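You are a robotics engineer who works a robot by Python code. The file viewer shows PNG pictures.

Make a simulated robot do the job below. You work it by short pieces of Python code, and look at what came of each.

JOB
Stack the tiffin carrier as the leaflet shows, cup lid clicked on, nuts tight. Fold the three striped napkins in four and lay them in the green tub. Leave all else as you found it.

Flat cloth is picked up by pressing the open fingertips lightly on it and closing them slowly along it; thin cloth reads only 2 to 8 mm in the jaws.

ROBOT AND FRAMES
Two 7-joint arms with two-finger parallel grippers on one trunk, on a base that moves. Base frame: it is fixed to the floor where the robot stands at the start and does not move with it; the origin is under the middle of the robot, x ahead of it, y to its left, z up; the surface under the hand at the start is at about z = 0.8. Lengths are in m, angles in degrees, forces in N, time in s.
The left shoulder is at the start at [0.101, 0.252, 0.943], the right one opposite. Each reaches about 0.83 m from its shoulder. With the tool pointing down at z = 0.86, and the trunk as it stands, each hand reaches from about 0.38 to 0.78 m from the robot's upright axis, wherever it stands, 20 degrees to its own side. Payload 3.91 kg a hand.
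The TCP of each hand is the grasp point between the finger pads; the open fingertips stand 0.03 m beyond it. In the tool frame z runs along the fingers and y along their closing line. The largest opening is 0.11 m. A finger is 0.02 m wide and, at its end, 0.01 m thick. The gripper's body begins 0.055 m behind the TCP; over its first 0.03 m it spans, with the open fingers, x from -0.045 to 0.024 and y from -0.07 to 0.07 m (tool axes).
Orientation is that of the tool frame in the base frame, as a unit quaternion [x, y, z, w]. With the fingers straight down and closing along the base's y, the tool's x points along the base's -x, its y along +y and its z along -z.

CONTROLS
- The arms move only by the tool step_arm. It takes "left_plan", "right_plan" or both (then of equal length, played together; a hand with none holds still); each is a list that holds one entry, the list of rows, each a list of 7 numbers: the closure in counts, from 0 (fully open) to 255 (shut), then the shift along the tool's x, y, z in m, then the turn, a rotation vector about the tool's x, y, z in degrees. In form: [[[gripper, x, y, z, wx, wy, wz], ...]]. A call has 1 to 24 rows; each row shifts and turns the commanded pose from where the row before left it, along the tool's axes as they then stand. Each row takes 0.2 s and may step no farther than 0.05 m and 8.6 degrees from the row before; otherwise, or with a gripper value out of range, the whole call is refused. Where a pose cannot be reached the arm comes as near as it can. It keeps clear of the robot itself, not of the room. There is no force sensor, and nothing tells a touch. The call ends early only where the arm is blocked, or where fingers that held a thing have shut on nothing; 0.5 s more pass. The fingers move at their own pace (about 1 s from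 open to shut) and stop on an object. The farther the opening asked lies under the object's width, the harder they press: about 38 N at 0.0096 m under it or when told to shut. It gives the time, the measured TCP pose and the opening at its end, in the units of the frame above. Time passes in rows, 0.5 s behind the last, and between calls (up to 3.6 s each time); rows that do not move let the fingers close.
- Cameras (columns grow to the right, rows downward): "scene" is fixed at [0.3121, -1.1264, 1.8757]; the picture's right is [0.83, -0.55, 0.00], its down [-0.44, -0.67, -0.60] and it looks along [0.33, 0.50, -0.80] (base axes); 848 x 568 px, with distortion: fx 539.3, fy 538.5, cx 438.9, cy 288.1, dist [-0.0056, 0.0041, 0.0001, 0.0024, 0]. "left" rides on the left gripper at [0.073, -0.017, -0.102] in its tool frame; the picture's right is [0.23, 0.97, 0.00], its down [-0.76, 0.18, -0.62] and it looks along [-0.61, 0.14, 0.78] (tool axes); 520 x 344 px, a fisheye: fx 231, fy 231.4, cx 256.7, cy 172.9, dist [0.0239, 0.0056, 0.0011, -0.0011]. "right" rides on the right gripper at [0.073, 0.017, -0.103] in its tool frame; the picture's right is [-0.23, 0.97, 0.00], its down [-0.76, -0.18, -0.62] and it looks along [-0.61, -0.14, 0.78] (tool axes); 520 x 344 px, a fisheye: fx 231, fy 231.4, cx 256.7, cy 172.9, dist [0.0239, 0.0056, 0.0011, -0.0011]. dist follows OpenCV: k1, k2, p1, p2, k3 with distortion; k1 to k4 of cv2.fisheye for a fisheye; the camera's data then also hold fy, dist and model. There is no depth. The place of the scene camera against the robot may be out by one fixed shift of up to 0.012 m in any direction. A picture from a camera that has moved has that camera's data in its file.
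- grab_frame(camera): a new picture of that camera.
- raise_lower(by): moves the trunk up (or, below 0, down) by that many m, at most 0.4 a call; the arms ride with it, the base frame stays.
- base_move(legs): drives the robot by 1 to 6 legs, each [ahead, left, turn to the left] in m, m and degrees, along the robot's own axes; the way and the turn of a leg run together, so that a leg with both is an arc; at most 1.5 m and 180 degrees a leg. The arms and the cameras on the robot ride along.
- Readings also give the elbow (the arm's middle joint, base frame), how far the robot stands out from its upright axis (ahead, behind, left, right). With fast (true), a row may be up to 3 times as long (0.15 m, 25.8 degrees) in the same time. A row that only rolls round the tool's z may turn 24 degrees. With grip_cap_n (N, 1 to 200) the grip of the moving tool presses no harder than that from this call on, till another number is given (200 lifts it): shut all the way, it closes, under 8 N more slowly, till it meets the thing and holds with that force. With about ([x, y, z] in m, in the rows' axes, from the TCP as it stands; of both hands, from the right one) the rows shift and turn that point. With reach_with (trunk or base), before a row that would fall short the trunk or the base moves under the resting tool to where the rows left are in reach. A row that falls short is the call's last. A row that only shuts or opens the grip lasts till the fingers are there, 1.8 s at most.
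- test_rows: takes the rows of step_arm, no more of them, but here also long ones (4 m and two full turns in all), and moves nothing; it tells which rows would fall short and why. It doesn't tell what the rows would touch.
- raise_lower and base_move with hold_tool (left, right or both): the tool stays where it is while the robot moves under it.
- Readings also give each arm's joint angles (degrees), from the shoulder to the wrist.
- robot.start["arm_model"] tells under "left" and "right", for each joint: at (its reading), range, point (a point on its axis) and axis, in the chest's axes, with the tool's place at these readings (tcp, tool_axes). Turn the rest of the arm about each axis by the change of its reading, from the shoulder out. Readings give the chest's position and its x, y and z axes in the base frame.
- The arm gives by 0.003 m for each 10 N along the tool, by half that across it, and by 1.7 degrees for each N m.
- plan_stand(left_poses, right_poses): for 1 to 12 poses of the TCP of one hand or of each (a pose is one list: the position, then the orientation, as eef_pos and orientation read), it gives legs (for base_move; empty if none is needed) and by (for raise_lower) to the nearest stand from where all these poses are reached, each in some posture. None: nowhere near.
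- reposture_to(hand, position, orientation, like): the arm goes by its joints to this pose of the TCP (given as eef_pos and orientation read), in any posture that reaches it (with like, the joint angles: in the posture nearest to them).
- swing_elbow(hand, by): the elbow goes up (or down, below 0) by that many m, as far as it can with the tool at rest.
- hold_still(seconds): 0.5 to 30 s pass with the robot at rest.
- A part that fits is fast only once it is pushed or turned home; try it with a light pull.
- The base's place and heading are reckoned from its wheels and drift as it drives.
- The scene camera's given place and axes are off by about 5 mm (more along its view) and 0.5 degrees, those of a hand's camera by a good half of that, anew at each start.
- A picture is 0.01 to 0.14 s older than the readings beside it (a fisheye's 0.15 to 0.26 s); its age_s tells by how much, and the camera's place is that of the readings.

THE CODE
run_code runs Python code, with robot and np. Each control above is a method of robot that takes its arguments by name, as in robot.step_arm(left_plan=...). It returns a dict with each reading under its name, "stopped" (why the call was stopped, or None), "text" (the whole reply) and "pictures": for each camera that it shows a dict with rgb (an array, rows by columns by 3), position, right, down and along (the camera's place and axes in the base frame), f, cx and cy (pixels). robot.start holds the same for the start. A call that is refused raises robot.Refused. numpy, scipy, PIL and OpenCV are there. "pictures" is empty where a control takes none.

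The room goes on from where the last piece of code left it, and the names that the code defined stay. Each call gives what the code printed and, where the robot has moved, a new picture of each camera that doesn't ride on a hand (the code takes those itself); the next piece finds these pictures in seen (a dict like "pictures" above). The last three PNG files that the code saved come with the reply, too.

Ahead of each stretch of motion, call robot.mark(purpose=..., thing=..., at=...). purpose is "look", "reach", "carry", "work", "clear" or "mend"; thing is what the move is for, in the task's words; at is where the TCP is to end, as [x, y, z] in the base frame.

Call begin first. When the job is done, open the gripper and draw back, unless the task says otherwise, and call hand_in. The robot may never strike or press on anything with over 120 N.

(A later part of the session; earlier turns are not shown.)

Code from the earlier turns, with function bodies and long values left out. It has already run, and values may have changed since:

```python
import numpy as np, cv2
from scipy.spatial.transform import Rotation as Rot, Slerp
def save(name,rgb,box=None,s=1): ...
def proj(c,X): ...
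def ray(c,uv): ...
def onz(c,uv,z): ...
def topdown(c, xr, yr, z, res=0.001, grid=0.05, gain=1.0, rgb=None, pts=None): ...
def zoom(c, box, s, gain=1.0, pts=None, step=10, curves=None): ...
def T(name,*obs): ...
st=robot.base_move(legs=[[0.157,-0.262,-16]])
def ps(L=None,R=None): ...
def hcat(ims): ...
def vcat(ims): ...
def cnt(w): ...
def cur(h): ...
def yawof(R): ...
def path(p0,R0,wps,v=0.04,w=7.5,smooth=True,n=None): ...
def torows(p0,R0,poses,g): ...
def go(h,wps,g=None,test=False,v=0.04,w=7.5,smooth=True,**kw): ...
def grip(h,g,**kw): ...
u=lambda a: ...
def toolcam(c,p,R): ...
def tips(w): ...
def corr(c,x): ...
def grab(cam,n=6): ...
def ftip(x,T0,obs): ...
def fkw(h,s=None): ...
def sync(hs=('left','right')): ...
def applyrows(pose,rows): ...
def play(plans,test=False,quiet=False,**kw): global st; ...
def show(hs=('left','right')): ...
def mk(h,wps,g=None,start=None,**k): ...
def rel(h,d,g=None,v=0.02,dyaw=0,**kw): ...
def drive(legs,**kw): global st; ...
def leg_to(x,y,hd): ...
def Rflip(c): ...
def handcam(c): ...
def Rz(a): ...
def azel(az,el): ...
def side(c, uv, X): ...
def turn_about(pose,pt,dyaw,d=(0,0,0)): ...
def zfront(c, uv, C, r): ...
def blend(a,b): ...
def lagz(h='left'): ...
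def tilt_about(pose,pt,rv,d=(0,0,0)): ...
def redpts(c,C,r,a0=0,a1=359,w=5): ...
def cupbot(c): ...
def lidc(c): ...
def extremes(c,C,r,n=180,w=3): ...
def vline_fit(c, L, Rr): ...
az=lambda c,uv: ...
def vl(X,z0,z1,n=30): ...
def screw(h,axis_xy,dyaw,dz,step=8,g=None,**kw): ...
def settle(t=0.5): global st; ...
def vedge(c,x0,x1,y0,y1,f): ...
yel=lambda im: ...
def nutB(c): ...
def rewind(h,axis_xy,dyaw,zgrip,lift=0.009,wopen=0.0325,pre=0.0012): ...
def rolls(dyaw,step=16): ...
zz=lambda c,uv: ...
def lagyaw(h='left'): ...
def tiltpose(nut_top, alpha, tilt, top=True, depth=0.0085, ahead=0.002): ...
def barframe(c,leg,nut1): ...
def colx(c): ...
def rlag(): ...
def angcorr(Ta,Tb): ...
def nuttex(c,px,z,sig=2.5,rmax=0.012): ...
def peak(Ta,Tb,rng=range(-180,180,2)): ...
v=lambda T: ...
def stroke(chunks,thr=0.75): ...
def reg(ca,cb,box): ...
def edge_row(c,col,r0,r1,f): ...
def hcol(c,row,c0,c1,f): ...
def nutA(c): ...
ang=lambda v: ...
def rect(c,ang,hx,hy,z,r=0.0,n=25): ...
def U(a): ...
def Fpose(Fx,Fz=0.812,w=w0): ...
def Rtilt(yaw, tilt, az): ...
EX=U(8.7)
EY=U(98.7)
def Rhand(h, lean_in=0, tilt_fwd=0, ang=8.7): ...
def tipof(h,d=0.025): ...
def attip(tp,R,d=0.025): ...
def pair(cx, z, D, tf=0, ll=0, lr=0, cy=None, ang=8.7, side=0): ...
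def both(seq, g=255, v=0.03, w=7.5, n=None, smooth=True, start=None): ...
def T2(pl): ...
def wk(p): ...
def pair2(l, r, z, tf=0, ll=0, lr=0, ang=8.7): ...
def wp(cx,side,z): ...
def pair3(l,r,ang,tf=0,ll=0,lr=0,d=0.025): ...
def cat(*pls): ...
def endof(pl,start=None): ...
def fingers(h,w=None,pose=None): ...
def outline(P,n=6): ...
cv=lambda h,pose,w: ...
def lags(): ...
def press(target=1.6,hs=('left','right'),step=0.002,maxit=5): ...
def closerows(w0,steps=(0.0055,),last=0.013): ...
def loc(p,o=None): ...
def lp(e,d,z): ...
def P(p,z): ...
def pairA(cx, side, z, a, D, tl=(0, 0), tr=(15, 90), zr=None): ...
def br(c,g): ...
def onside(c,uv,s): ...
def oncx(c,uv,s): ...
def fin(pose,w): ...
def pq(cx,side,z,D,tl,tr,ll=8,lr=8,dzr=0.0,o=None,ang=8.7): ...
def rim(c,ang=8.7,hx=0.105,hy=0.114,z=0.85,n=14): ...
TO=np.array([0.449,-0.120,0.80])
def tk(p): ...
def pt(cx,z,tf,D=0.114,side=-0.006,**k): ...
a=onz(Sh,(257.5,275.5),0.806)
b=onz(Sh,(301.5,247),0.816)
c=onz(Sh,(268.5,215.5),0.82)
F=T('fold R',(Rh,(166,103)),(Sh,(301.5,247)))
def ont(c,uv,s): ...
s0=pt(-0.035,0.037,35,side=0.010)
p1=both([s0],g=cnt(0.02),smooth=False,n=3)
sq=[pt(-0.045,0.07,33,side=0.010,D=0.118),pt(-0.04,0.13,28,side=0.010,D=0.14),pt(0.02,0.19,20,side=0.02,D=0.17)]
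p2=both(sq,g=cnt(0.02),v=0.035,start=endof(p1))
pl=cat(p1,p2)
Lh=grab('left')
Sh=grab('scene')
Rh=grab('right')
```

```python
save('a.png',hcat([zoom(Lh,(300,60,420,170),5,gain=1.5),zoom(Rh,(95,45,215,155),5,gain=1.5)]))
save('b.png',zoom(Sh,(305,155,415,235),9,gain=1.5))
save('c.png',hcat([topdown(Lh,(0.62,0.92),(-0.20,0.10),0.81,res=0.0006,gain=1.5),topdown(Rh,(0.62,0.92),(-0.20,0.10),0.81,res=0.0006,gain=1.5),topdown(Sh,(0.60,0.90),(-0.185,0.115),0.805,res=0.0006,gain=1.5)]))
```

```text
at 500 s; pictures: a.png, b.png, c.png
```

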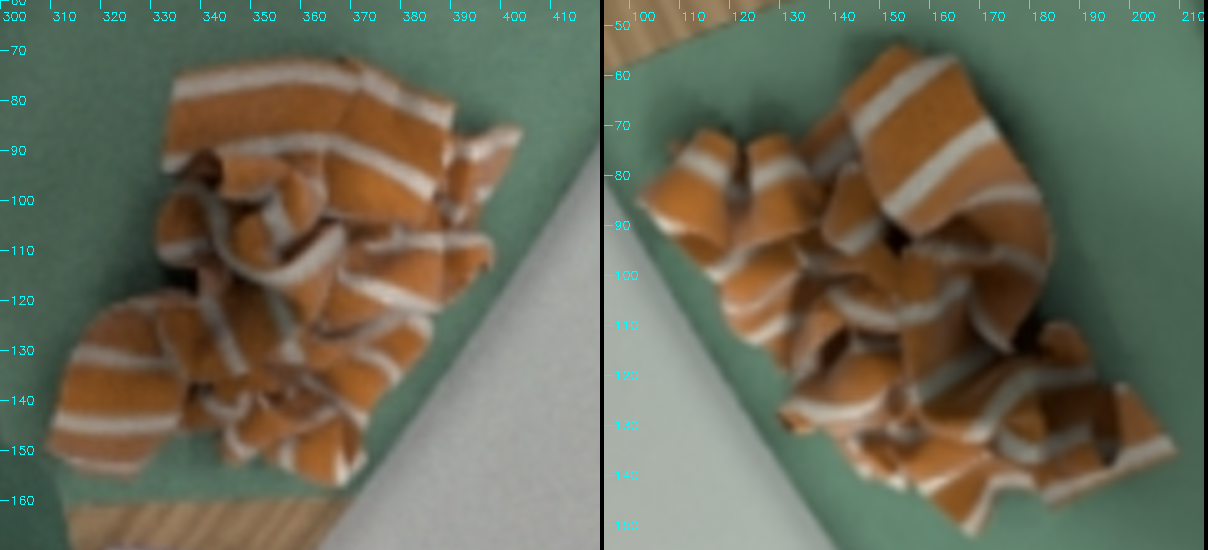

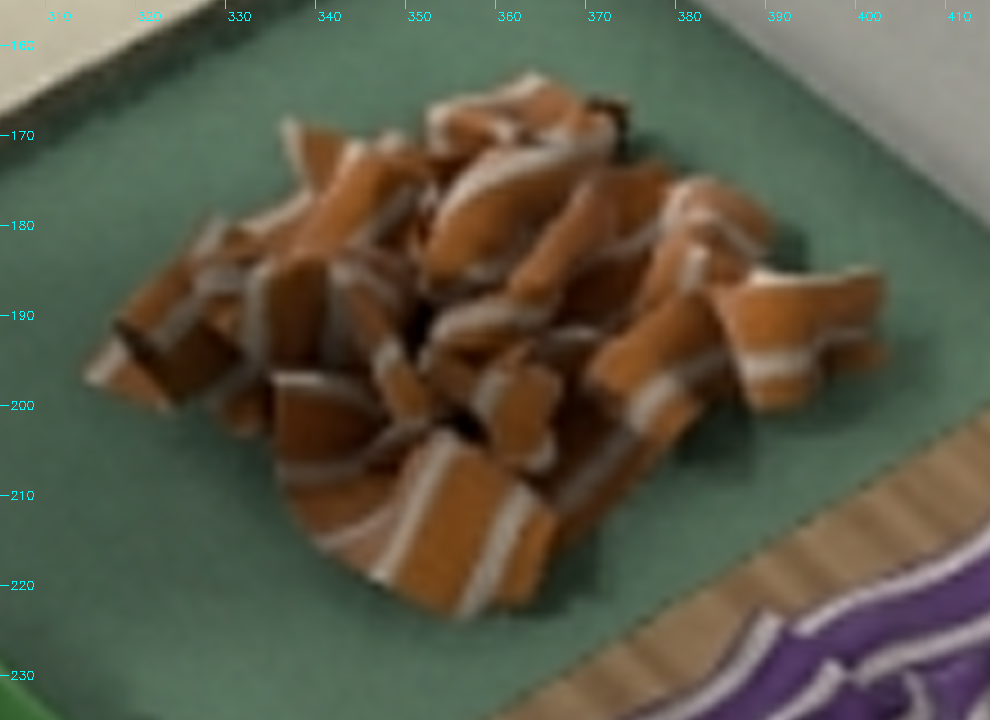

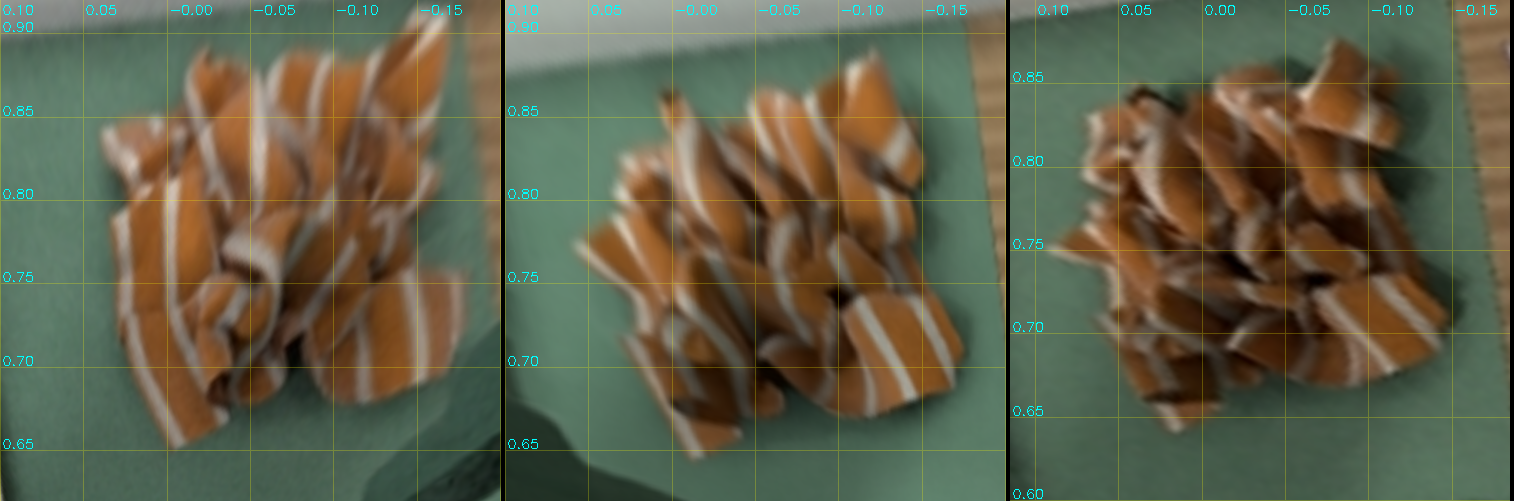

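```python
bx,by_,bh=st['robot x, y, heading']
def vframe(gap,sd=0.0,dh=0.0):
    # virtual work frame: edge 'gap' ahead of the base, base at side -sd ; dh = heading minus counter normal
    a=bh-dh
    o=np.array([bx,by_,0.8])+gap*U(a)+sd*U(a+90)
    return o,a
def sidepair(o,a,s,z,tf,near='left',cxn=-0.025,D=0.29,ln=0,lf=0,rot=90):
    # tf: tilt toward left(+)/right(-); ln: near fingers pointing to far (+); lf: far fingers pointing to far (+)
    e=U(a);n=U(a+90); m=o+(cxn+D/2)*e+s*n+[0,0,z]
    sg=1 if near=='left' else -1
    ang_=a+sg*rot
    d=U(ang_+90)
    if near=='left': ll,lr=ln,-lf
    else: ll,lr=-lf,ln
    return {'left':attip(m+d*D/2,Rhand('left',ll,sg*tf,ang_)),'right':attip(m-d*D/2,Rhand('right',lr,sg*tf,ang_))}
def tst(seq,label):
    pl=both(seq,n=24,smooth=False)
    print(label,end=': '); return T2(pl)
for gap in (0.37,0.42):
  o,a=vframe(gap)
  for near,s0,sgn,tfs in (('left',-0.07,1,(20,20,20,30)),('left',0.0,1,(20,20,20,30)),('left',0.10,-1,(15,5,-10,-25)),('left',-0.07,1,(0,10,20,30))):
    kw=dict(near=near,lf=20,ln=0)
    seq=[sidepair(o,a,0,0.33,0,rot=0,near=near),sidepair(o,a,s0/2,0.33,tfs[0]/2,rot=45,near=near,lf=10),sidepair(o,a,s0,0.32,tfs[0],**kw),
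         sidepair(o,a,s0+sgn*0.10,0.225,tfs[1],**kw),sidepair(o,a,s0+sgn*0.2,0.15,tfs[2],**kw),sidepair(o,a,s0+sgn*0.02,0.03,tfs[3],near=near,lf=10)]
    tst(seq,f'{gap} {near} {s0} {sgn} {tfs}')
```

```text
0.37 left -0.07 1 (20, 20, 20, 30): 24 rows: left hand would fall short: row 24 (row 24: the arm would meet the robot's body; short by 0.011 m and 1.0 degrees; another posture of the arm reaches the last pose; with reach_with the robot looks for a place from which the rows are in reach)
0.37 left 0.0 1 (20, 20, 20, 30): 24 rows: right hand would fall short: row 19 (row 19: the arm would meet the robot's body; short by 0.033 m and 0.0 degrees; another posture of the arm reaches the last pose; with reach_with the robot looks for a place from which the rows are in reach)
0.37 left 0.1 -1 (15, 5, -10, -25): 24 rows: right hand would fall short: row 23, 24 (row 23: the arm would meet the robot's body; short by 0.037 m and 3.0 degrees; no clear posture reaches the last pose from here; it does with the base 0.071 m ahead and 0.071 to the left and the trunk moved by -0.3; with reach_with the robot looks for a place from which the rows are in reach)
0.37 left -0.07 1 (0, 10, 20, 30): 24 rows: left hand would fall short: row 24 (row 24: the arm would meet the robot's body; short by 0.033 m and 2.0 degrees; another posture of the arm reaches the last pose; with reach_with the robot looks for a place from which the rows are in reach)
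0.42 left -0.07 1 (20, 20, 20, 30): 24 rows: every row is in reach
0.42 left 0.0 1 (20, 20, 20, 30): 24 rows: right hand would fall short: row 17, 18, 19, 20 (row 17: the arm would meet the robot's body; short by 0.014 m and 0.0 degrees; another posture of the arm reaches the last pose; with reach_with the robot looks for a place from which the rows are in reach)
0.42 left 0.1 -1 (15, 5, -10, -25): 24 rows: right hand would fall short: row 12, 13, 22, 23, 24 (row 12: the arm would meet the robot's body; short by 0.029 m and 8.0 degrees; no clear posture reaches the last pose from here; it does with the base 0.141 m ahead and 0.141 to the left; with reach_with the robot looks for a place from which the rows are in reach)
0.42 left -0.07 1 (0, 10, 20, 30): 24 rows: every row is in reach
at 500 s; pictures: scene
```

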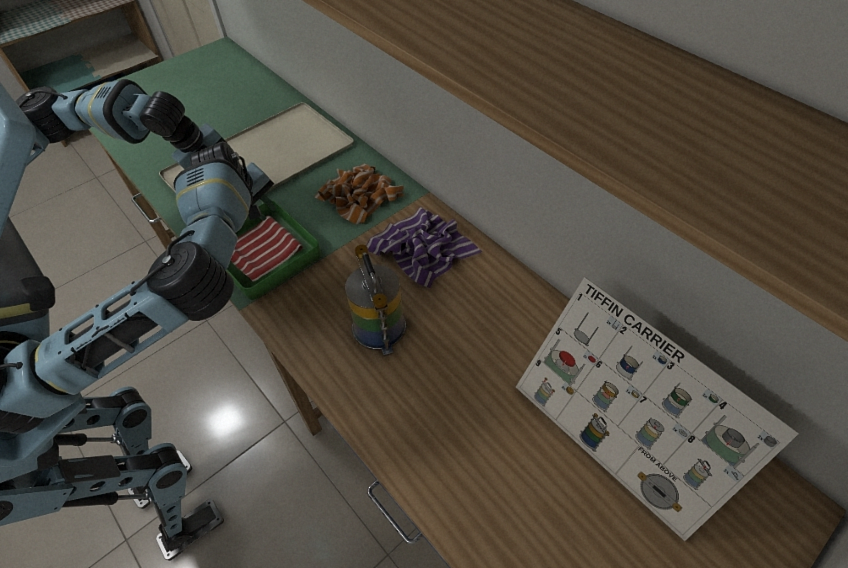

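```python
Lh1,Rh1,Sh1=Lh,Rh,Sh
OA=T('near-left',(Lh,(335,75.5)),(Rh,(209.5,135.5)))
print(T('flap a',(Lh,(309.5,150.5)),(Rh,(164.5,57))))
print(T('flap b',(Lh,(327,156)),(Rh,(146,73))))
print(T('flap c',(Lh,(310.5,145.5)),(Rh,(173.5,71.5))))
print(T('flap d',(Lh,(336,144)),(Rh,(152,89))))
Lp=attip(np.array([0.665,-0.012,0.807]),Rhand('left',0,0,15)); Rp=attip(np.array([0.715,-0.16,0.807]),Rhand('right',5,0,8))
ps([Lp],[Rp])
```

```text
near-left [ 0.6509 -0.005   0.8059] [array([-1.4, -0.6]), array([-1.2,  0.6])]
flap a [ 0.6926 -0.1671  0.8113] [array([-1.4, -0.7]), array([-1.9,  0.9])]
[ 0.69260172 -0.16709017  0.81134293]
flap b [ 0.7156 -0.1536  0.8385] [array([-1.4, -0.8]), array([-1.9,  1. ])]
[ 0.7155667  -0.15363813  0.83851464]
flap c [ 0.6748 -0.1457  0.8217] [array([-1.7, -0.8]), array([-2.1,  1. ])]
[ 0.67479681 -0.1456522   0.82170567]
flap d [ 0.7186 -0.1222  0.8362] [array([-1.6, -0.9]), array([-1.9,  1.1])]
[ 0.71857733 -0.12216706  0.83616111]
[[0.375, 0.225, 0.0], [0.0, 0.0, -15.0]] 0.0 [ 0.199  0.057 -7.3  ] gap 0.075
at 500 s; pictures: scene
```

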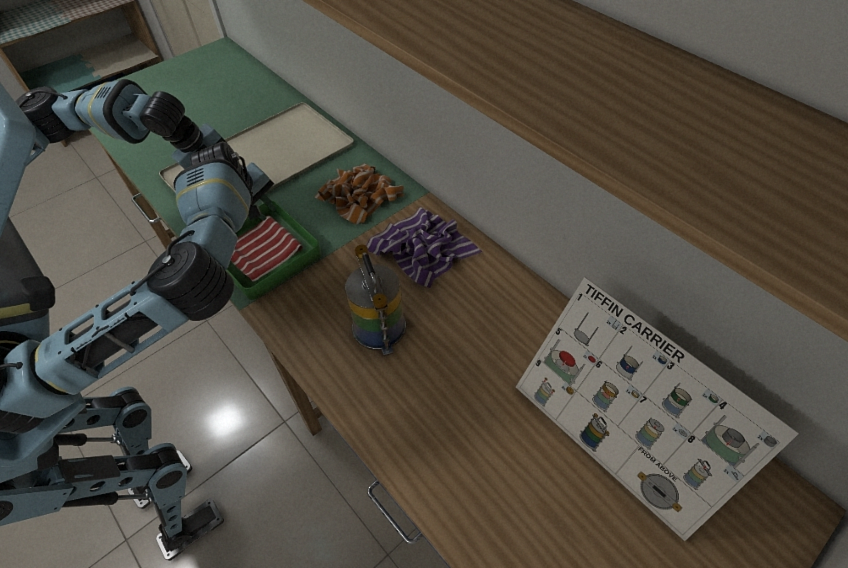

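```python
def virt(pose,stand,dz=0.0):
    bx,by_,bh=st['robot x, y, heading']
    Rr=Rot.from_euler('z',bh-stand[2],degrees=True)
    p=Rr.apply(pose[0]-np.array([stand[0],stand[1],dz]))+np.array([bx,by_,0])
    return (p,Rr*pose[1])
def vtest(seq,stand,label='',dz=0.0,n=12):
    sq=[{h:virt(s[h],stand,dz) for h in ('left','right')} for s in seq]
    print(label,stand,end=': '); return T2(both(sq,n=n,smooth=False))
for stand in ((0.03,-0.13,7.7),(0.03,-0.10,0),(0.02,-0.06,-2),(0.045,-0.12,3)):
    for lr in (5,12):
        Rp=attip(np.array([0.705,-0.16,0.807]),Rhand('right',lr,0,0))
        Lp=attip(np.array([0.665,-0.012,0.807]),Rhand('left',4,0,15))
        vtest([{'left':Lp,'right':Rp}],stand,lr)
```

```text
5 (0.03, -0.13, 7.7): 12 rows: every row is in reach
12 (0.03, -0.13, 7.7): 12 rows: every row is in reach
5 (0.03, -0.1, 0): 12 rows: every row is in reach
12 (0.03, -0.1, 0): 12 rows: every row is in reach
5 (0.02, -0.06, -2): 12 rows: right hand would fall short: row 12 (row 12: the arm is stretched; short by 0.006 m and 1.0 degrees; the last pose is in reach with the trunk moved by -0.05 m; with reach_with the robot looks for a place from which the rows are in reach)
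12 (0.02, -0.06, -2): 12 rows: every row is in reach
5 (0.045, -0.12, 3): 12 rows: every row is in reach
12 (0.045, -0.12, 3): 12 rows: every row is in reach
at 500 s; pictures: scene
```

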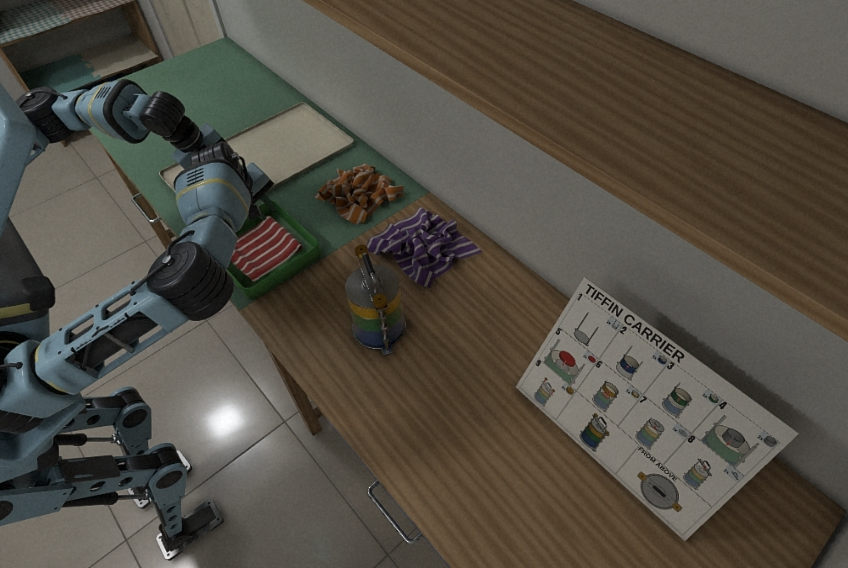

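```python
robot.mark(purpose='reach',thing='orange striped napkin, its two near corners',at=[0.66,-0.01,0.84])
drive([leg_to(0.03,-0.13,7.7)]); settle(0.6); sync(); show(); print(st['robot x, y, heading'])
Lh=grab('left');Sh=grab('scene');Rh=grab('right')
save('a.png',hcat([br(Lh,1.5),br(Rh,1.5)]))
save('c.png',hcat([topdown(Lh,(0.62,0.92),(-0.20,0.10),0.81,res=0.0005,gain=1.5),topdown(Rh,(0.62,0.92),(-0.20,0.10),0.81,res=0.0005,gain=1.5)]))
```

```text
[0.0335, -0.1395, 7.2] None
left [0.619  0.0683 1.0136] yaw -84.2 z [ 0.354 -0.089 -0.931] w 0.0205 | lag mm [0. 0. 0.] deg [0. 0. 0.] | q [123.1, 31.7, -84.3, 91.2, 81.0, -81.3, -30.2] elb [0.3441, 0.309, 1.1448]
right [ 0.6455 -0.107   1.013 ] yaw 101.2 z [ 0.313  0.189 -0.931] w 0.0201 | lag mm [0. 0. 0.] deg [0. 0. 0.] | q [137.1, 19.1, -104.9, 84.0, 94.5, -67.0, -27.3] elb [0.4499, -0.419, 1.2141]
[0.0339, -0.1393, 7.2]
at 502 s; pictures: scene, a.png, c.png
```

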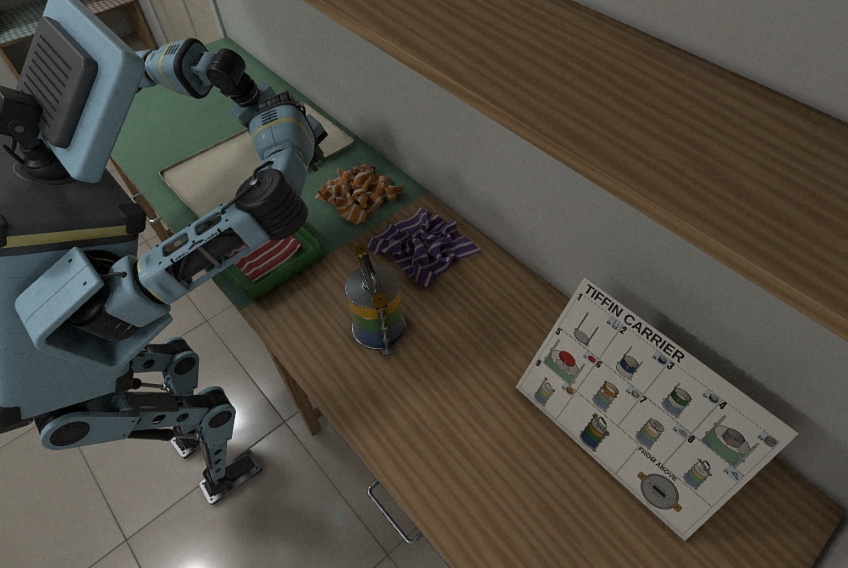

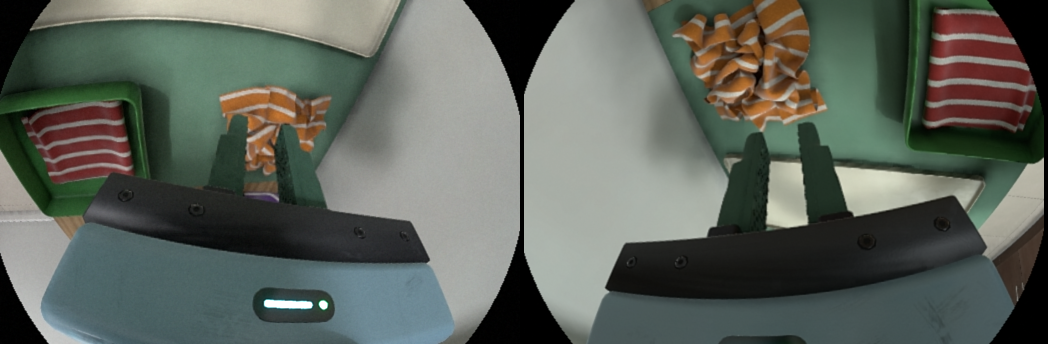

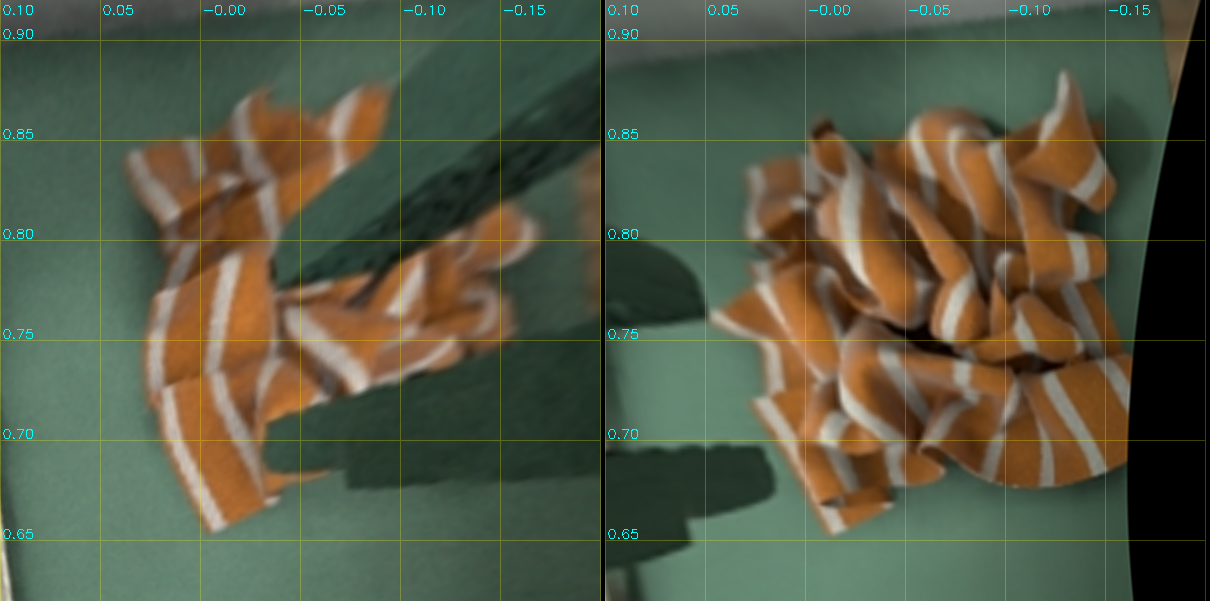

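```python
sq=[{'left':attip(np.array([0.655,-0.003,0.875]),Rhand('left',5,3,20)),'right':attip(np.array([0.69,-0.17,0.885]),Rhand('right',10,5,0))}]
pl=both(sq,g={'left':cnt(0.03),'right':cnt(0.04)},v=0.03)
if T2(pl):
    play(pl); settle(0.5); show()
Lh=grab('left');Sh=grab('scene');Rh=grab('right')
save('a.png',hcat([br(Lh,1.6),br(Rh,1.6)]))
save('b.png',hcat([zoom(Lh,(200,40,360,200),4,gain=1.6),zoom(Rh,(160,40,320,200),4,gain=1.6)]))
```

```text
7 rows: every row is in reach
left [ 0.6526 -0.0016  0.9001] yaw -70.3 z [ 0.081 -0.062 -0.995] w 0.0304 | lag mm [-0.4 -0.2  0.2] deg [ 0.1 -0.1 -0. ] | q [113.9, 10.7, -87.9, 60.9, 85.1, -83.3, -27.3] elb [0.3921, 0.1971, 1.096]
right [ 0.6872 -0.173   0.9093] yaw 91.0 z [ 0.088  0.176 -0.98 ] w 0.0399 | lag mm [-0.7  1.3 -0.2] deg [ 0.1 -0.1  0.1] | q [124.0, 21.0, -105.4, 67.4, 102.7, -68.7, -39.0] elb [0.461, -0.4278, 1.1449]
left [ 0.6525 -0.0017  0.9001] yaw -70.3 z [ 0.081 -0.062 -0.995] w 0.0304 | lag mm [-0.5 -0.3  0.2] deg [ 0.1 -0.1 -0. ] | q [113.9, 10.7, -87.9, 61.0, 85.1, -83.3, -27.3] elb [0.3921, 0.1971, 1.096]
right [ 0.6874 -0.1732  0.9094] yaw 90.9 z [ 0.088  0.176 -0.98 ] w 0.0399 | lag mm [-0.5  1.1 -0.1] deg [ 0.2 -0.1 -0. ] | q [124.0, 21.0, -105.4, 67.4, 102.7, -68.7, -39.0] elb [0.461, -0.4278, 1.1449]
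at 505 s; pictures: scene, a.png, b.png
```

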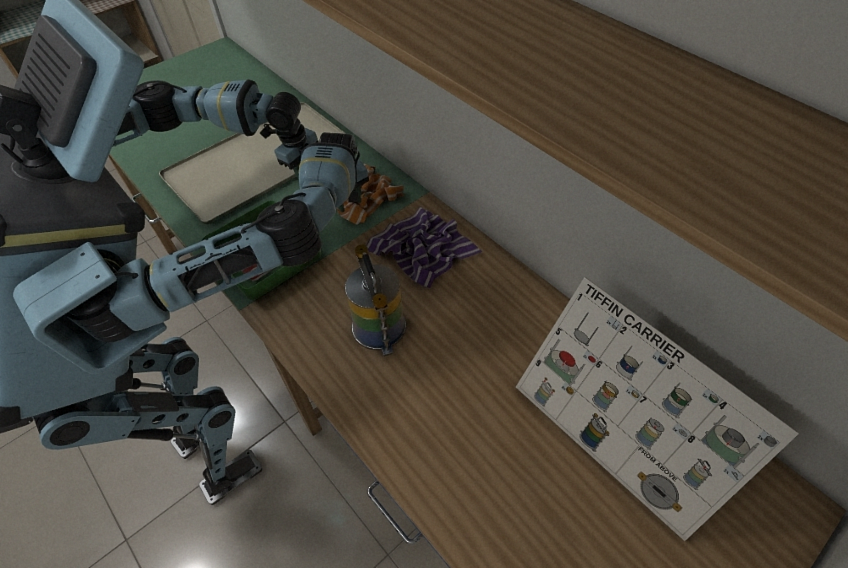

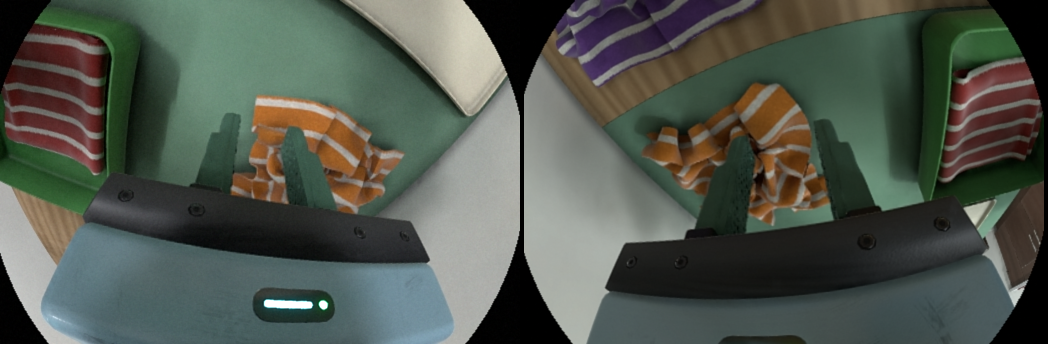

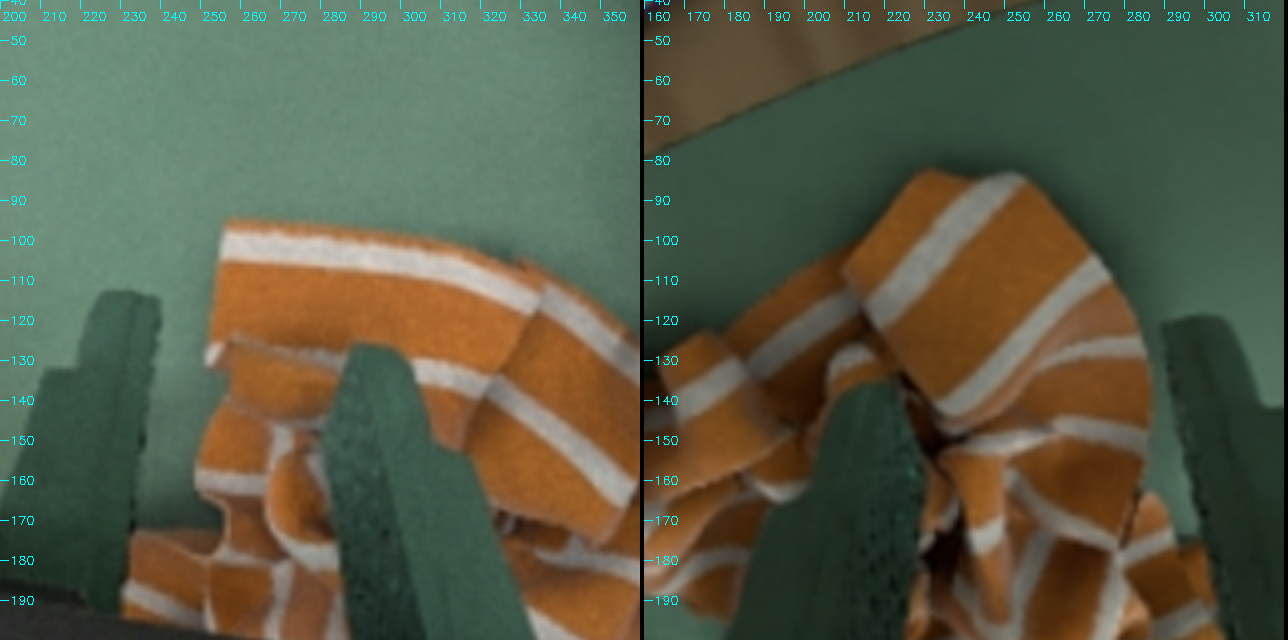

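```python
for nm,a,b,s in (('corner',(231,82),(154,54),(364,222)),('s1 end',(253,83.5),(164.5,57),(356,223.5)),('s2 end',(274,106.5),(173.5,71.5),(347,219.5)),('s3 end',(285,127),(181,83),(340.5,216)),('ridge R',(210.5,107),(143,66),(367,212.5)),('ridge s1',(218,120),(145.5,72),(363,209)),('ridge s2',(235,144),(152,88),(354,203.5))):
    p=T(nm,(Rh,a),(Rh1,b)); print('    scene px',proj(Sh1,p+np.array([-0.02,0.012,0])).round(1),s)
print(onz(Lh,(256,94.5),0.806),onz(Lh,(300,97.5),0.806),onz(Lh,(251.5,128),0.806))
print(T('A',(Lh,(256,94.5)),(Rh1,(209.5,136.5))))
```

```text
corner [ 0.7195 -0.1722  0.7983] [array([0.1, 1.8]), array([ 0.1, -1. ])]
    scene px [362.3 228.1] (364, 222)
s1 end [ 0.7009 -0.1647  0.796 ] [array([0.1, 2.4]), array([ 0.2, -1.3])]
    scene px [355.1 229.7] (356, 223.5)
s2 end [ 0.6861 -0.1398  0.8017] [array([-0. ,  2.2]), array([ 0.3, -1.3])]
    scene px [345.8 224.9] (347, 219.5)
s3 end [ 0.679  -0.1157  0.8015] [array([-0. ,  0.2]), array([ 0. , -0.1])]
    scene px [339.4 220.7] (340.5, 216)
ridge R [ 0.7434 -0.1561  0.8083] [array([0. , 1.8]), array([ 0.2, -1. ])]
    scene px [366.7 218.5] (367, 212.5)
ridge s1 [ 0.7389 -0.1448  0.8127] [array([-0. ,  0.2]), array([ 0. , -0.1])]
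    scene px [363.1 215.5] (363, 209)
ridge s2 [ 0.7293 -0.1172  0.8198] [array([-0.1,  0.7]), array([ 0.2, -0.4])]
    scene px [355.  209.1] (354, 203.5)
[ 0.65439432 -0.00589218  0.806     ] [0.68937959 0.01359478 0.806     ] [ 0.67017979 -0.03826615  0.806     ]
A [ 0.6515 -0.0046  0.8062] [array([-1.9, -2.7]), array([-1.5, -0.2])]
[ 0.65147958 -0.00455311  0.80616983]
at 505 s; pictures: none, as the robot has not moved
```

```python
def shifted(c,d):
    c2=dict(c); c2['position']=np.array(c['position'])+np.array(d); return c2
OA=onz(Lh,(256,94.5),0.806)
off=OA-onz(Sh1,(314.3,197),0.801); print(off)
S2=shifted(Sh1,off)
OP={}
for nm,a,s in (('corner',(231,82),(364,222)),('s1 end',(253,83.5),(356,223.5)),('s2 end',(274,106.5),(347,219.5)),('s3 end',(285,127),(340.5,216)),('ridge R',(210.5,107),(367,212.5)),('ridge s1',(218,120),(363,209)),('ridge s2',(235,144),(354,203.5))):
    OP[nm]=T(nm,(Rh,a),(S2,s))
print(np.array(Rh['position']),np.array(S2['position']))
for nm,a,b in (('corner',(154,54),(325,156)),('s1 end',(164.5,57),(310,152)),('s2 end',(173.5,71.5),(311,145.5)),('s3 end',(181,83),(314.5,131))):
    print(nm,proj(Lh1,OP[nm]).round(1),proj(Rh1,OP[nm]).round(1),a)
```

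```text
[ 0.01233279 -0.02707164  0.005     ]
corner [ 0.7169 -0.1842  0.8192] [array([-4.6,  0.5]), array([-1.3,  0.5])]
s1 end [ 0.6964 -0.1822  0.8253] [array([-1.9, -0.3]), array([-0.5,  0.1])]
s2 end [ 0.6825 -0.1612  0.8309] [array([-0.1, -0.1]), array([-0., -0.])]
s3 end [ 0.6773 -0.1309  0.8213] [array([0.3, 0.4]), array([0.1, 0.1])]
ridge R [ 0.7364 -0.1705  0.8319] [array([-3.8,  2.1]), array([-0.9,  0.9])]
ridge s1 [ 0.7284 -0.166   0.8461] [array([-3.7,  2. ]), array([-0.9,  0.9])]
ridge s2 [ 0.6971 -0.1924  0.9069] [array([-2.1,  0.7]), array([-0.3,  0.2])]
[ 0.66560632 -0.26152075  0.9872784 ] [ 0.32443279 -1.15367164  1.8807    ]
corner [314.3 159.1] [145.1  51.5] (154, 54)
s1 end [308.8 159.9] [152.6  53.1] (164.5, 57)
s2 end [309.9 154. ] [161.2  66.5] (173.5, 71.5)
s3 end [313.4 139. ] [172.9  80.7] (181, 83)
at 505 s; pictures: none, as the robot has not moved
```

```python
uL=U(29); vL=U(-61); uR=U(30); vR=U(-60)
PL=OA+0.011*uL+0.0115*vL
E1=onz(Rh,(253,83.5),0.816); print(E1)
PR=E1+0.008*uR+0.004*vR
RLp=Rhand('left',2,0,29); RRp=Rhand('right',6,0,30)
Lh2,Rh2=Lh,Rh
sq=[{'left':attip(P(PL,0.826),RLp),'right':attip(P(PR,0.848),RRp)}]
pl=both(sq,g={'left':cnt(0.03),'right':cnt(0.036)},v=0.02)
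chk=[{'left':attip(P(PL,0.806),RLp),'right':attip(P(PR,0.804),RRp)}]
if T2(both(sq+chk,n=12,smooth=False)):
    play(pl); settle(0.5); show()
Lh=grab('left');Sh=grab('scene');Rh=grab('right')
save('a.png',hcat([br(Lh,1.6),br(Rh,1.6)]))
save('b.png',hcat([zoom(Lh,(200,60,360,200),4,gain=1.6,curves=fin(attip(P(PL,0.811),RLp),0.03)),zoom(Rh,(170,60,330,200),4,gain=1.8,curves=fin(attip(P(PR,0.811),RRp),0.036))]))
```

```text
[ 0.69676402 -0.17704621  0.816     ]
12 rows: every row is in reach
left [ 0.669  -0.0102  0.8501] yaw -61.3 z [ 0.015 -0.03  -0.999] w 0.0304 | lag mm [-0.2 -0.3 -0.9] deg [ 0.   0.1 -0.3] | q [109.7, 1.5, -88.5, 43.0, 84.2, -83.1, -27.0] elb [0.397, 0.1431, 1.0719]
right [ 0.7065 -0.1777  0.8733] yaw 120.0 z [-0.051  0.087 -0.995] w 0.0361 | lag mm [-0.5  1.1  0.4] deg [-0.2 -0.1  0. ] | q [117.2, 10.9, -102.2, 44.6, 104.1, -79.7, -80.6] elb [0.4661, -0.3689, 1.108]
left [ 0.6691 -0.01    0.8504] yaw -61.3 z [ 0.016 -0.028 -0.999] w 0.0304 | lag mm [-0.1 -0.1 -0.6] deg [ 0.1  0.  -0.3] | q [109.8, 1.6, -88.5, 43.2, 84.1, -83.0, -27.0] elb [0.397, 0.144, 1.0721]
right [ 0.7066 -0.1776  0.8735] yaw 119.9 z [-0.051  0.087 -0.995] w 0.0361 | lag mm [-0.4  1.2  0.6] deg [-0.2 -0.1 -0.1] | q [117.2, 11.0, -102.2, 44.7, 104.0, -79.6, -80.4] elb [0.4661, -0.3689, 1.108]
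at 507 s; pictures: scene, a.png, b.png
```

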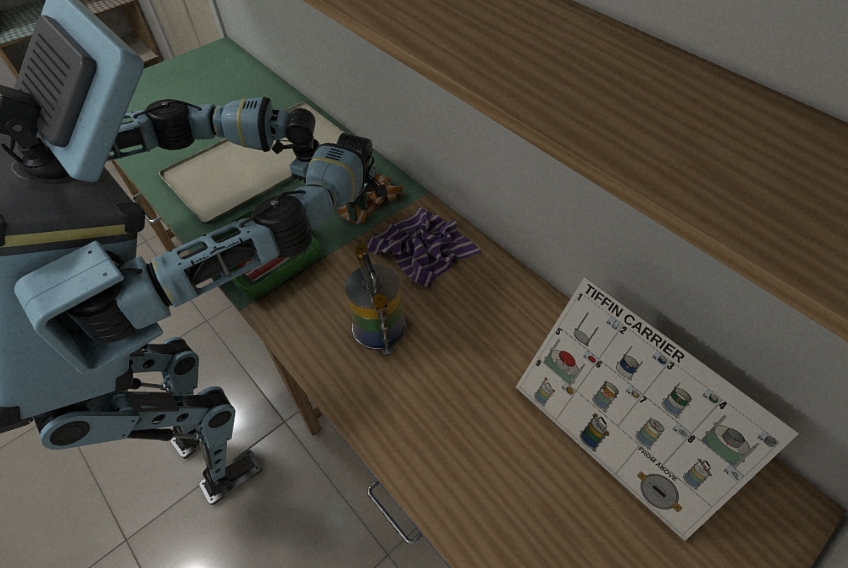

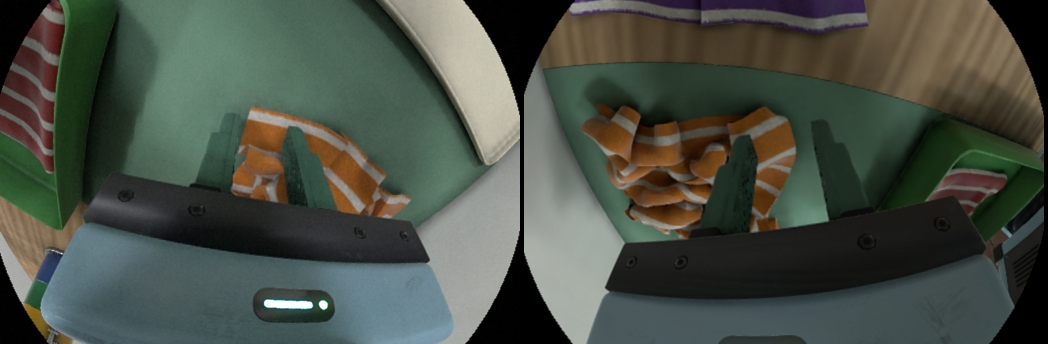

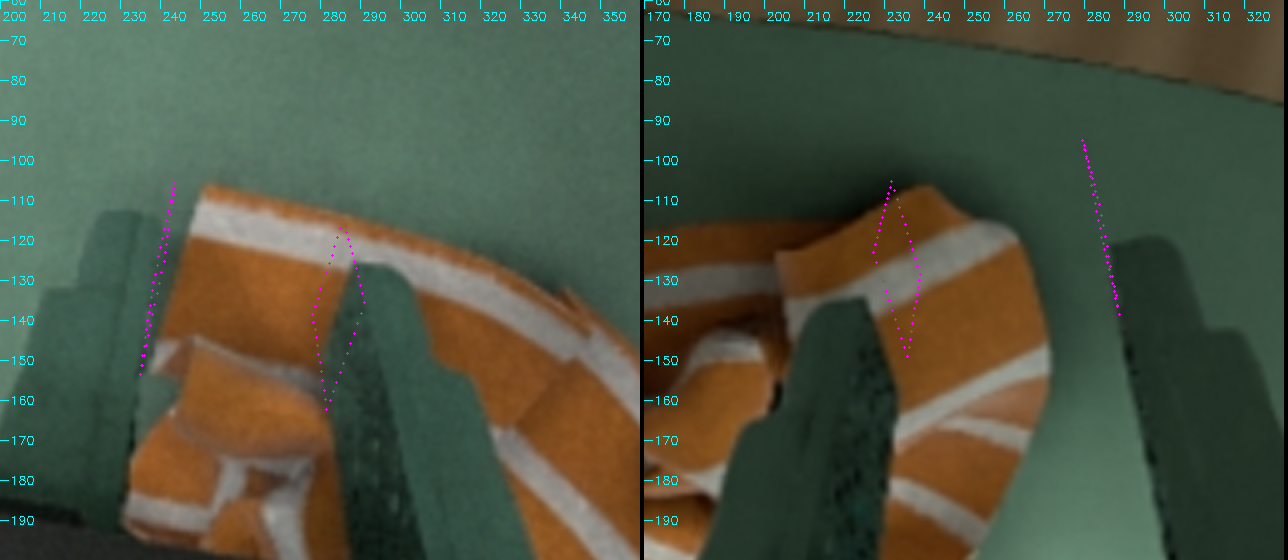

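```python
for nm,a,b in (('corner',(241,106.5),(231,82)),('s1 end',(260,117),(253,83.5)),('s2 end',(271,150),(274,106.5)),('s3 end',(265.5,170),(285,127)),('ridge R',(203,123.5),(210.5,107)),('notch',(250,114),(241,85))):
    OP[nm]=T(nm,(Rh,a),(Rh2,b)); print('    u,v',((OP[nm]-PR)@uR).round(4),((OP[nm]-PR)@vR).round(4))
print(onz(Lh,(251,106),0.806),T('A',(Lh,(251,106)),(Lh2,(256,94.5))))
```

```text
corner [ 0.7187 -0.1744  0.8001] [array([ 0.2, -0.5]), array([0. , 0.4])]
    u,v 0.0123 0.0047
s1 end [ 0.7007 -0.1662  0.7945] [array([ 0.1, -0.2]), array([0. , 0.2])]
    u,v 0.0008 -0.0114
s2 end [ 0.685  -0.1459  0.8077] [array([ 0.2, -0.4]), array([-0. ,  0.4])]
    u,v -0.0026 -0.0369
s3 end [ 0.6791 -0.1141  0.7988] [array([-0.1,  0.2]), array([ 0. , -0.2])]
    u,v 0.0081 -0.0674
ridge R [ 0.7442 -0.1555  0.8055] [array([ 0.4, -0.9]), array([-0. ,  0.8])]
    u,v 0.0439 0.0011
notch [ 0.7104 -0.1703  0.8012] [array([ 0.1, -0.2]), array([0. , 0.2])]
    u,v 0.0072 -0.0031
A [ 0.6637 -0.0176  0.7741] [array([-0.6, -0.3]), array([0.5, 0.1])]
[ 0.65563263 -0.00607316  0.806     ] [ 0.66372    -0.01757453  0.77407792]
at 507 s; pictures: none, as the robot has not moved
```

```python
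PR=PR+0.004*uR; PL=PL+0.001*uL
sq=[{'left':attip(P(PL,0.816),RLp),'right':attip(P(PR,0.816),RRp),'v':0.016},{'left':attip(P(PL,0.807),RLp),'right':attip(P(PR,0.8055),RRp),'v':0.006}]
pl=both(sq,g={'left':cnt(0.03),'right':cnt(0.036)})
robot.mark(purpose='reach',thing='orange striped napkin, its two near corners',at=list(map(float,sq[-1]['left'][0])))
play(pl); settle(0.5); show()
Lh=grab('left');Rh=grab('right')
save('b.png',hcat([zoom(Lh,(200,60,360,200),4,gain=1.6),zoom(Rh,(170,60,330,200),4,gain=1.8)]))
```

```text
left [ 0.6698 -0.0099  0.8363] yaw -61.2 z [ 0.021 -0.024 -1.   ] w 0.03 | lag mm [-0.2 -0.5  4.3] deg [ 0.4 -0.2 -0.2] | q [108.4, 0.7, -88.6, 41.4, 83.1, -81.8, -27.7] elb [0.396, 0.1389, 1.064]
right [ 0.7104 -0.1764  0.8308] yaw 119.9 z [-0.05   0.089 -0.995] w 0.0361 | lag mm [-0.1  0.4  0.4] deg [-0.1 -0.1 -0.1] | q [112.4, 7.9, -101.6, 37.8, 102.2, -77.1, -84.0] elb [0.4631, -0.3509, 1.0813]
left [ 0.6698 -0.0099  0.8363] yaw -61.2 z [ 0.021 -0.024 -1.   ] w 0.03 | lag mm [-0.2 -0.5  4.3] deg [ 0.4 -0.2 -0.2] | q [108.4, 0.7, -88.6, 41.4, 83.1, -81.8, -27.7] elb [0.396, 0.1389, 1.064]
right [ 0.7102 -0.1763  0.8308] yaw 119.9 z [-0.05   0.089 -0.995] w 0.0361 | lag mm [-0.3  0.5  0.4] deg [-0.1 -0.1 -0.1] | q [112.4, 7.9, -101.6, 37.9, 102.2, -77.1, -83.9] elb [0.4631, -0.3519, 1.0812]
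at 510 s; pictures: scene, b.png
```

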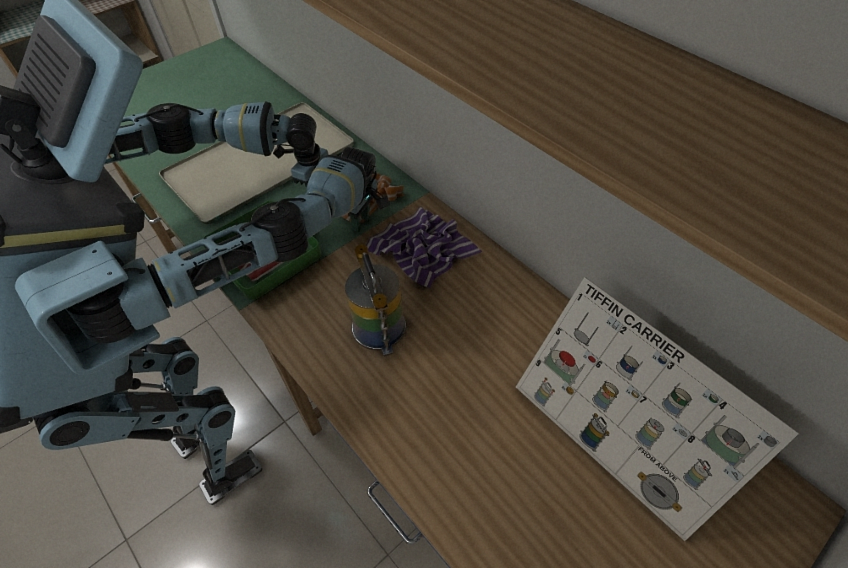

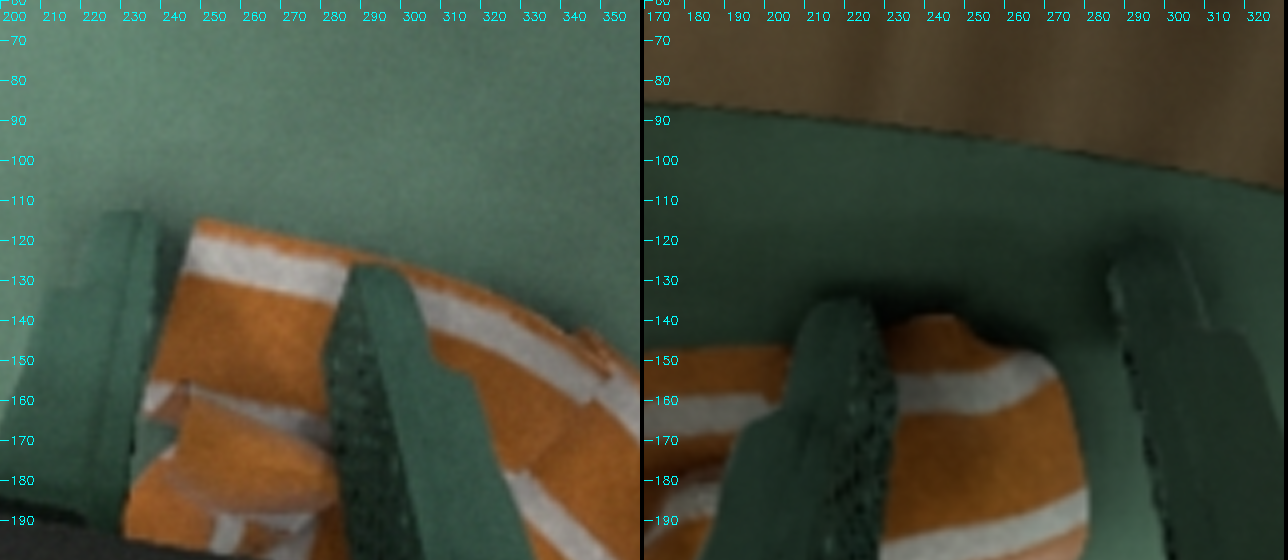

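```python
PR=PR-0.003*vR
go('right',[attip(P(PR,0.8015),RRp)],cnt(0.036),v=0.003,smooth=False); settle(0.5); show(('right',))
Rh=grab('right')
save('b.png',zoom(Rh,(170,90,330,210),5,gain=2.2))
```

```text
right [ 0.7097 -0.1751  0.8304] yaw 119.8 z [-0.042  0.087 -0.995] w 0.0361 | lag mm [ 0.7 -0.9  4. ] deg [-0.2 -0.6 -0.2] | q [112.4, 8.0, -101.6, 38.6, 101.9, -76.7, -83.2] elb [0.4629, -0.3519, 1.0799]
right [ 0.7097 -0.1749  0.8303] yaw 119.7 z [-0.041  0.088 -0.995] w 0.0357 | lag mm [ 0.7 -0.7  3.9] deg [-0.1 -0.6 -0.3] | q [112.4, 8.1, -101.6, 38.8, 101.8, -76.6, -83.0] elb [0.463, -0.3529, 1.0812]
at 511 s; pictures: scene, b.png
```

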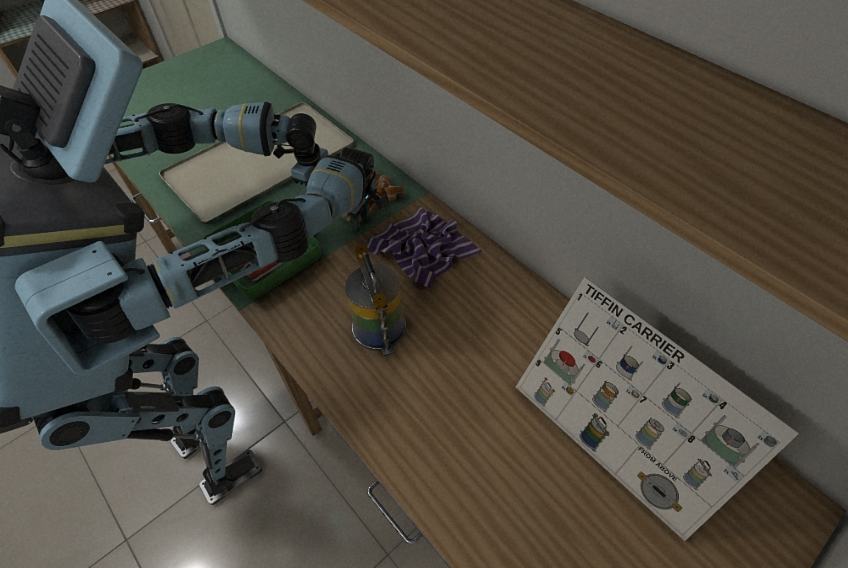

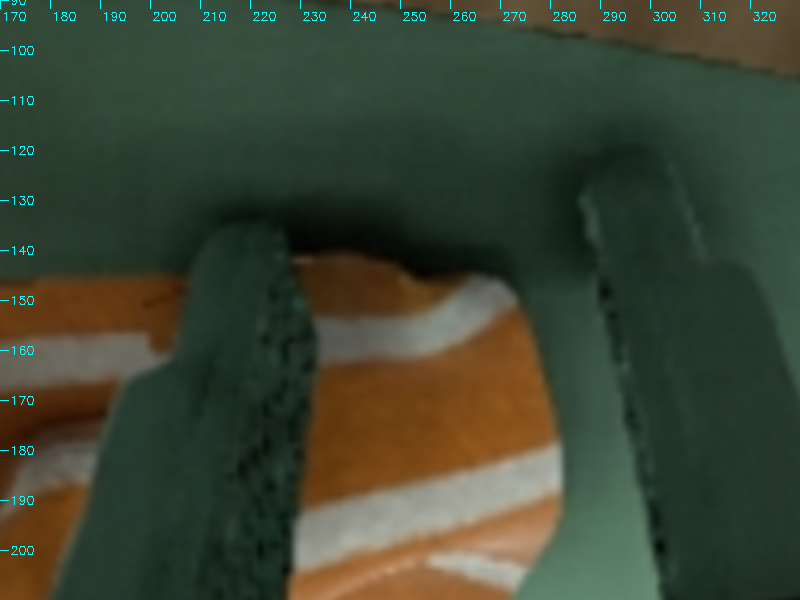

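```python
robot.mark(purpose='work',thing='orange striped napkin, pinch its two near corners',at=list(map(float,attip(P(PL,0.85),RLp)[0])))
def pinchrows(ws,lift=0.04):
    r=[[cnt(w),0,0,-0.0003,0,0,0] for w in ws]+[[255,0,0,-0.0003,0,0,0]]*2
    return r+[[255,0,0,-lift*k,0,0,0] for k in (0.15,0.3,0.35,0.2)]
play({'left':pinchrows((0.024,0.017)),'right':pinchrows((0.027,0.018))}); settle(0.5); show()
Lh=grab('left');Rh=grab('right')
save('b.png',hcat([zoom(Lh,(200,60,360,200),4,gain=1.6),zoom(Rh,(170,60,330,200),4,gain=2.0)]))
```

```text
left [ 0.6698 -0.0079  0.8734] yaw -61.3 z [ 0.018 -0.032 -0.999] w 0.0015 | lag mm [0.5 0.2 0.2] deg [-0.1 -0.1 -0.3] | q [112.6, 2.7, -89.0, 45.3, 86.3, -84.6, -26.0] elb [0.399, 0.1509, 1.0849]
right [ 0.7115 -0.1772  0.8677] yaw 120.1 z [-0.047  0.09  -0.995] w 0.0019 | lag mm [0.4 0.7 0.4] deg [-0.  -0.3  0. ] | q [117.2, 9.8, -103.3, 42.1, 105.2, -79.1, -82.0] elb [0.466, -0.362, 1.1041]
left [ 0.6697 -0.008   0.8732] yaw -61.3 z [ 0.018 -0.032 -0.999] w 0.0015 | lag mm [0.4 0.1 0. ] deg [-0.1 -0.1 -0.3] | q [112.6, 2.7, -89.0, 45.3, 86.3, -84.6, -26.1] elb [0.399, 0.1509, 1.0849]
right [ 0.7115 -0.1774  0.8676] yaw 120.1 z [-0.047  0.09  -0.995] w 0.0019 | lag mm [0.4 0.5 0.3] deg [-0.  -0.3  0. ] | q [117.2, 9.8, -103.3, 42.1, 105.1, -79.1, -82.0] elb [0.466, -0.362, 1.1041]
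at 520 s; pictures: scene, b.png
```

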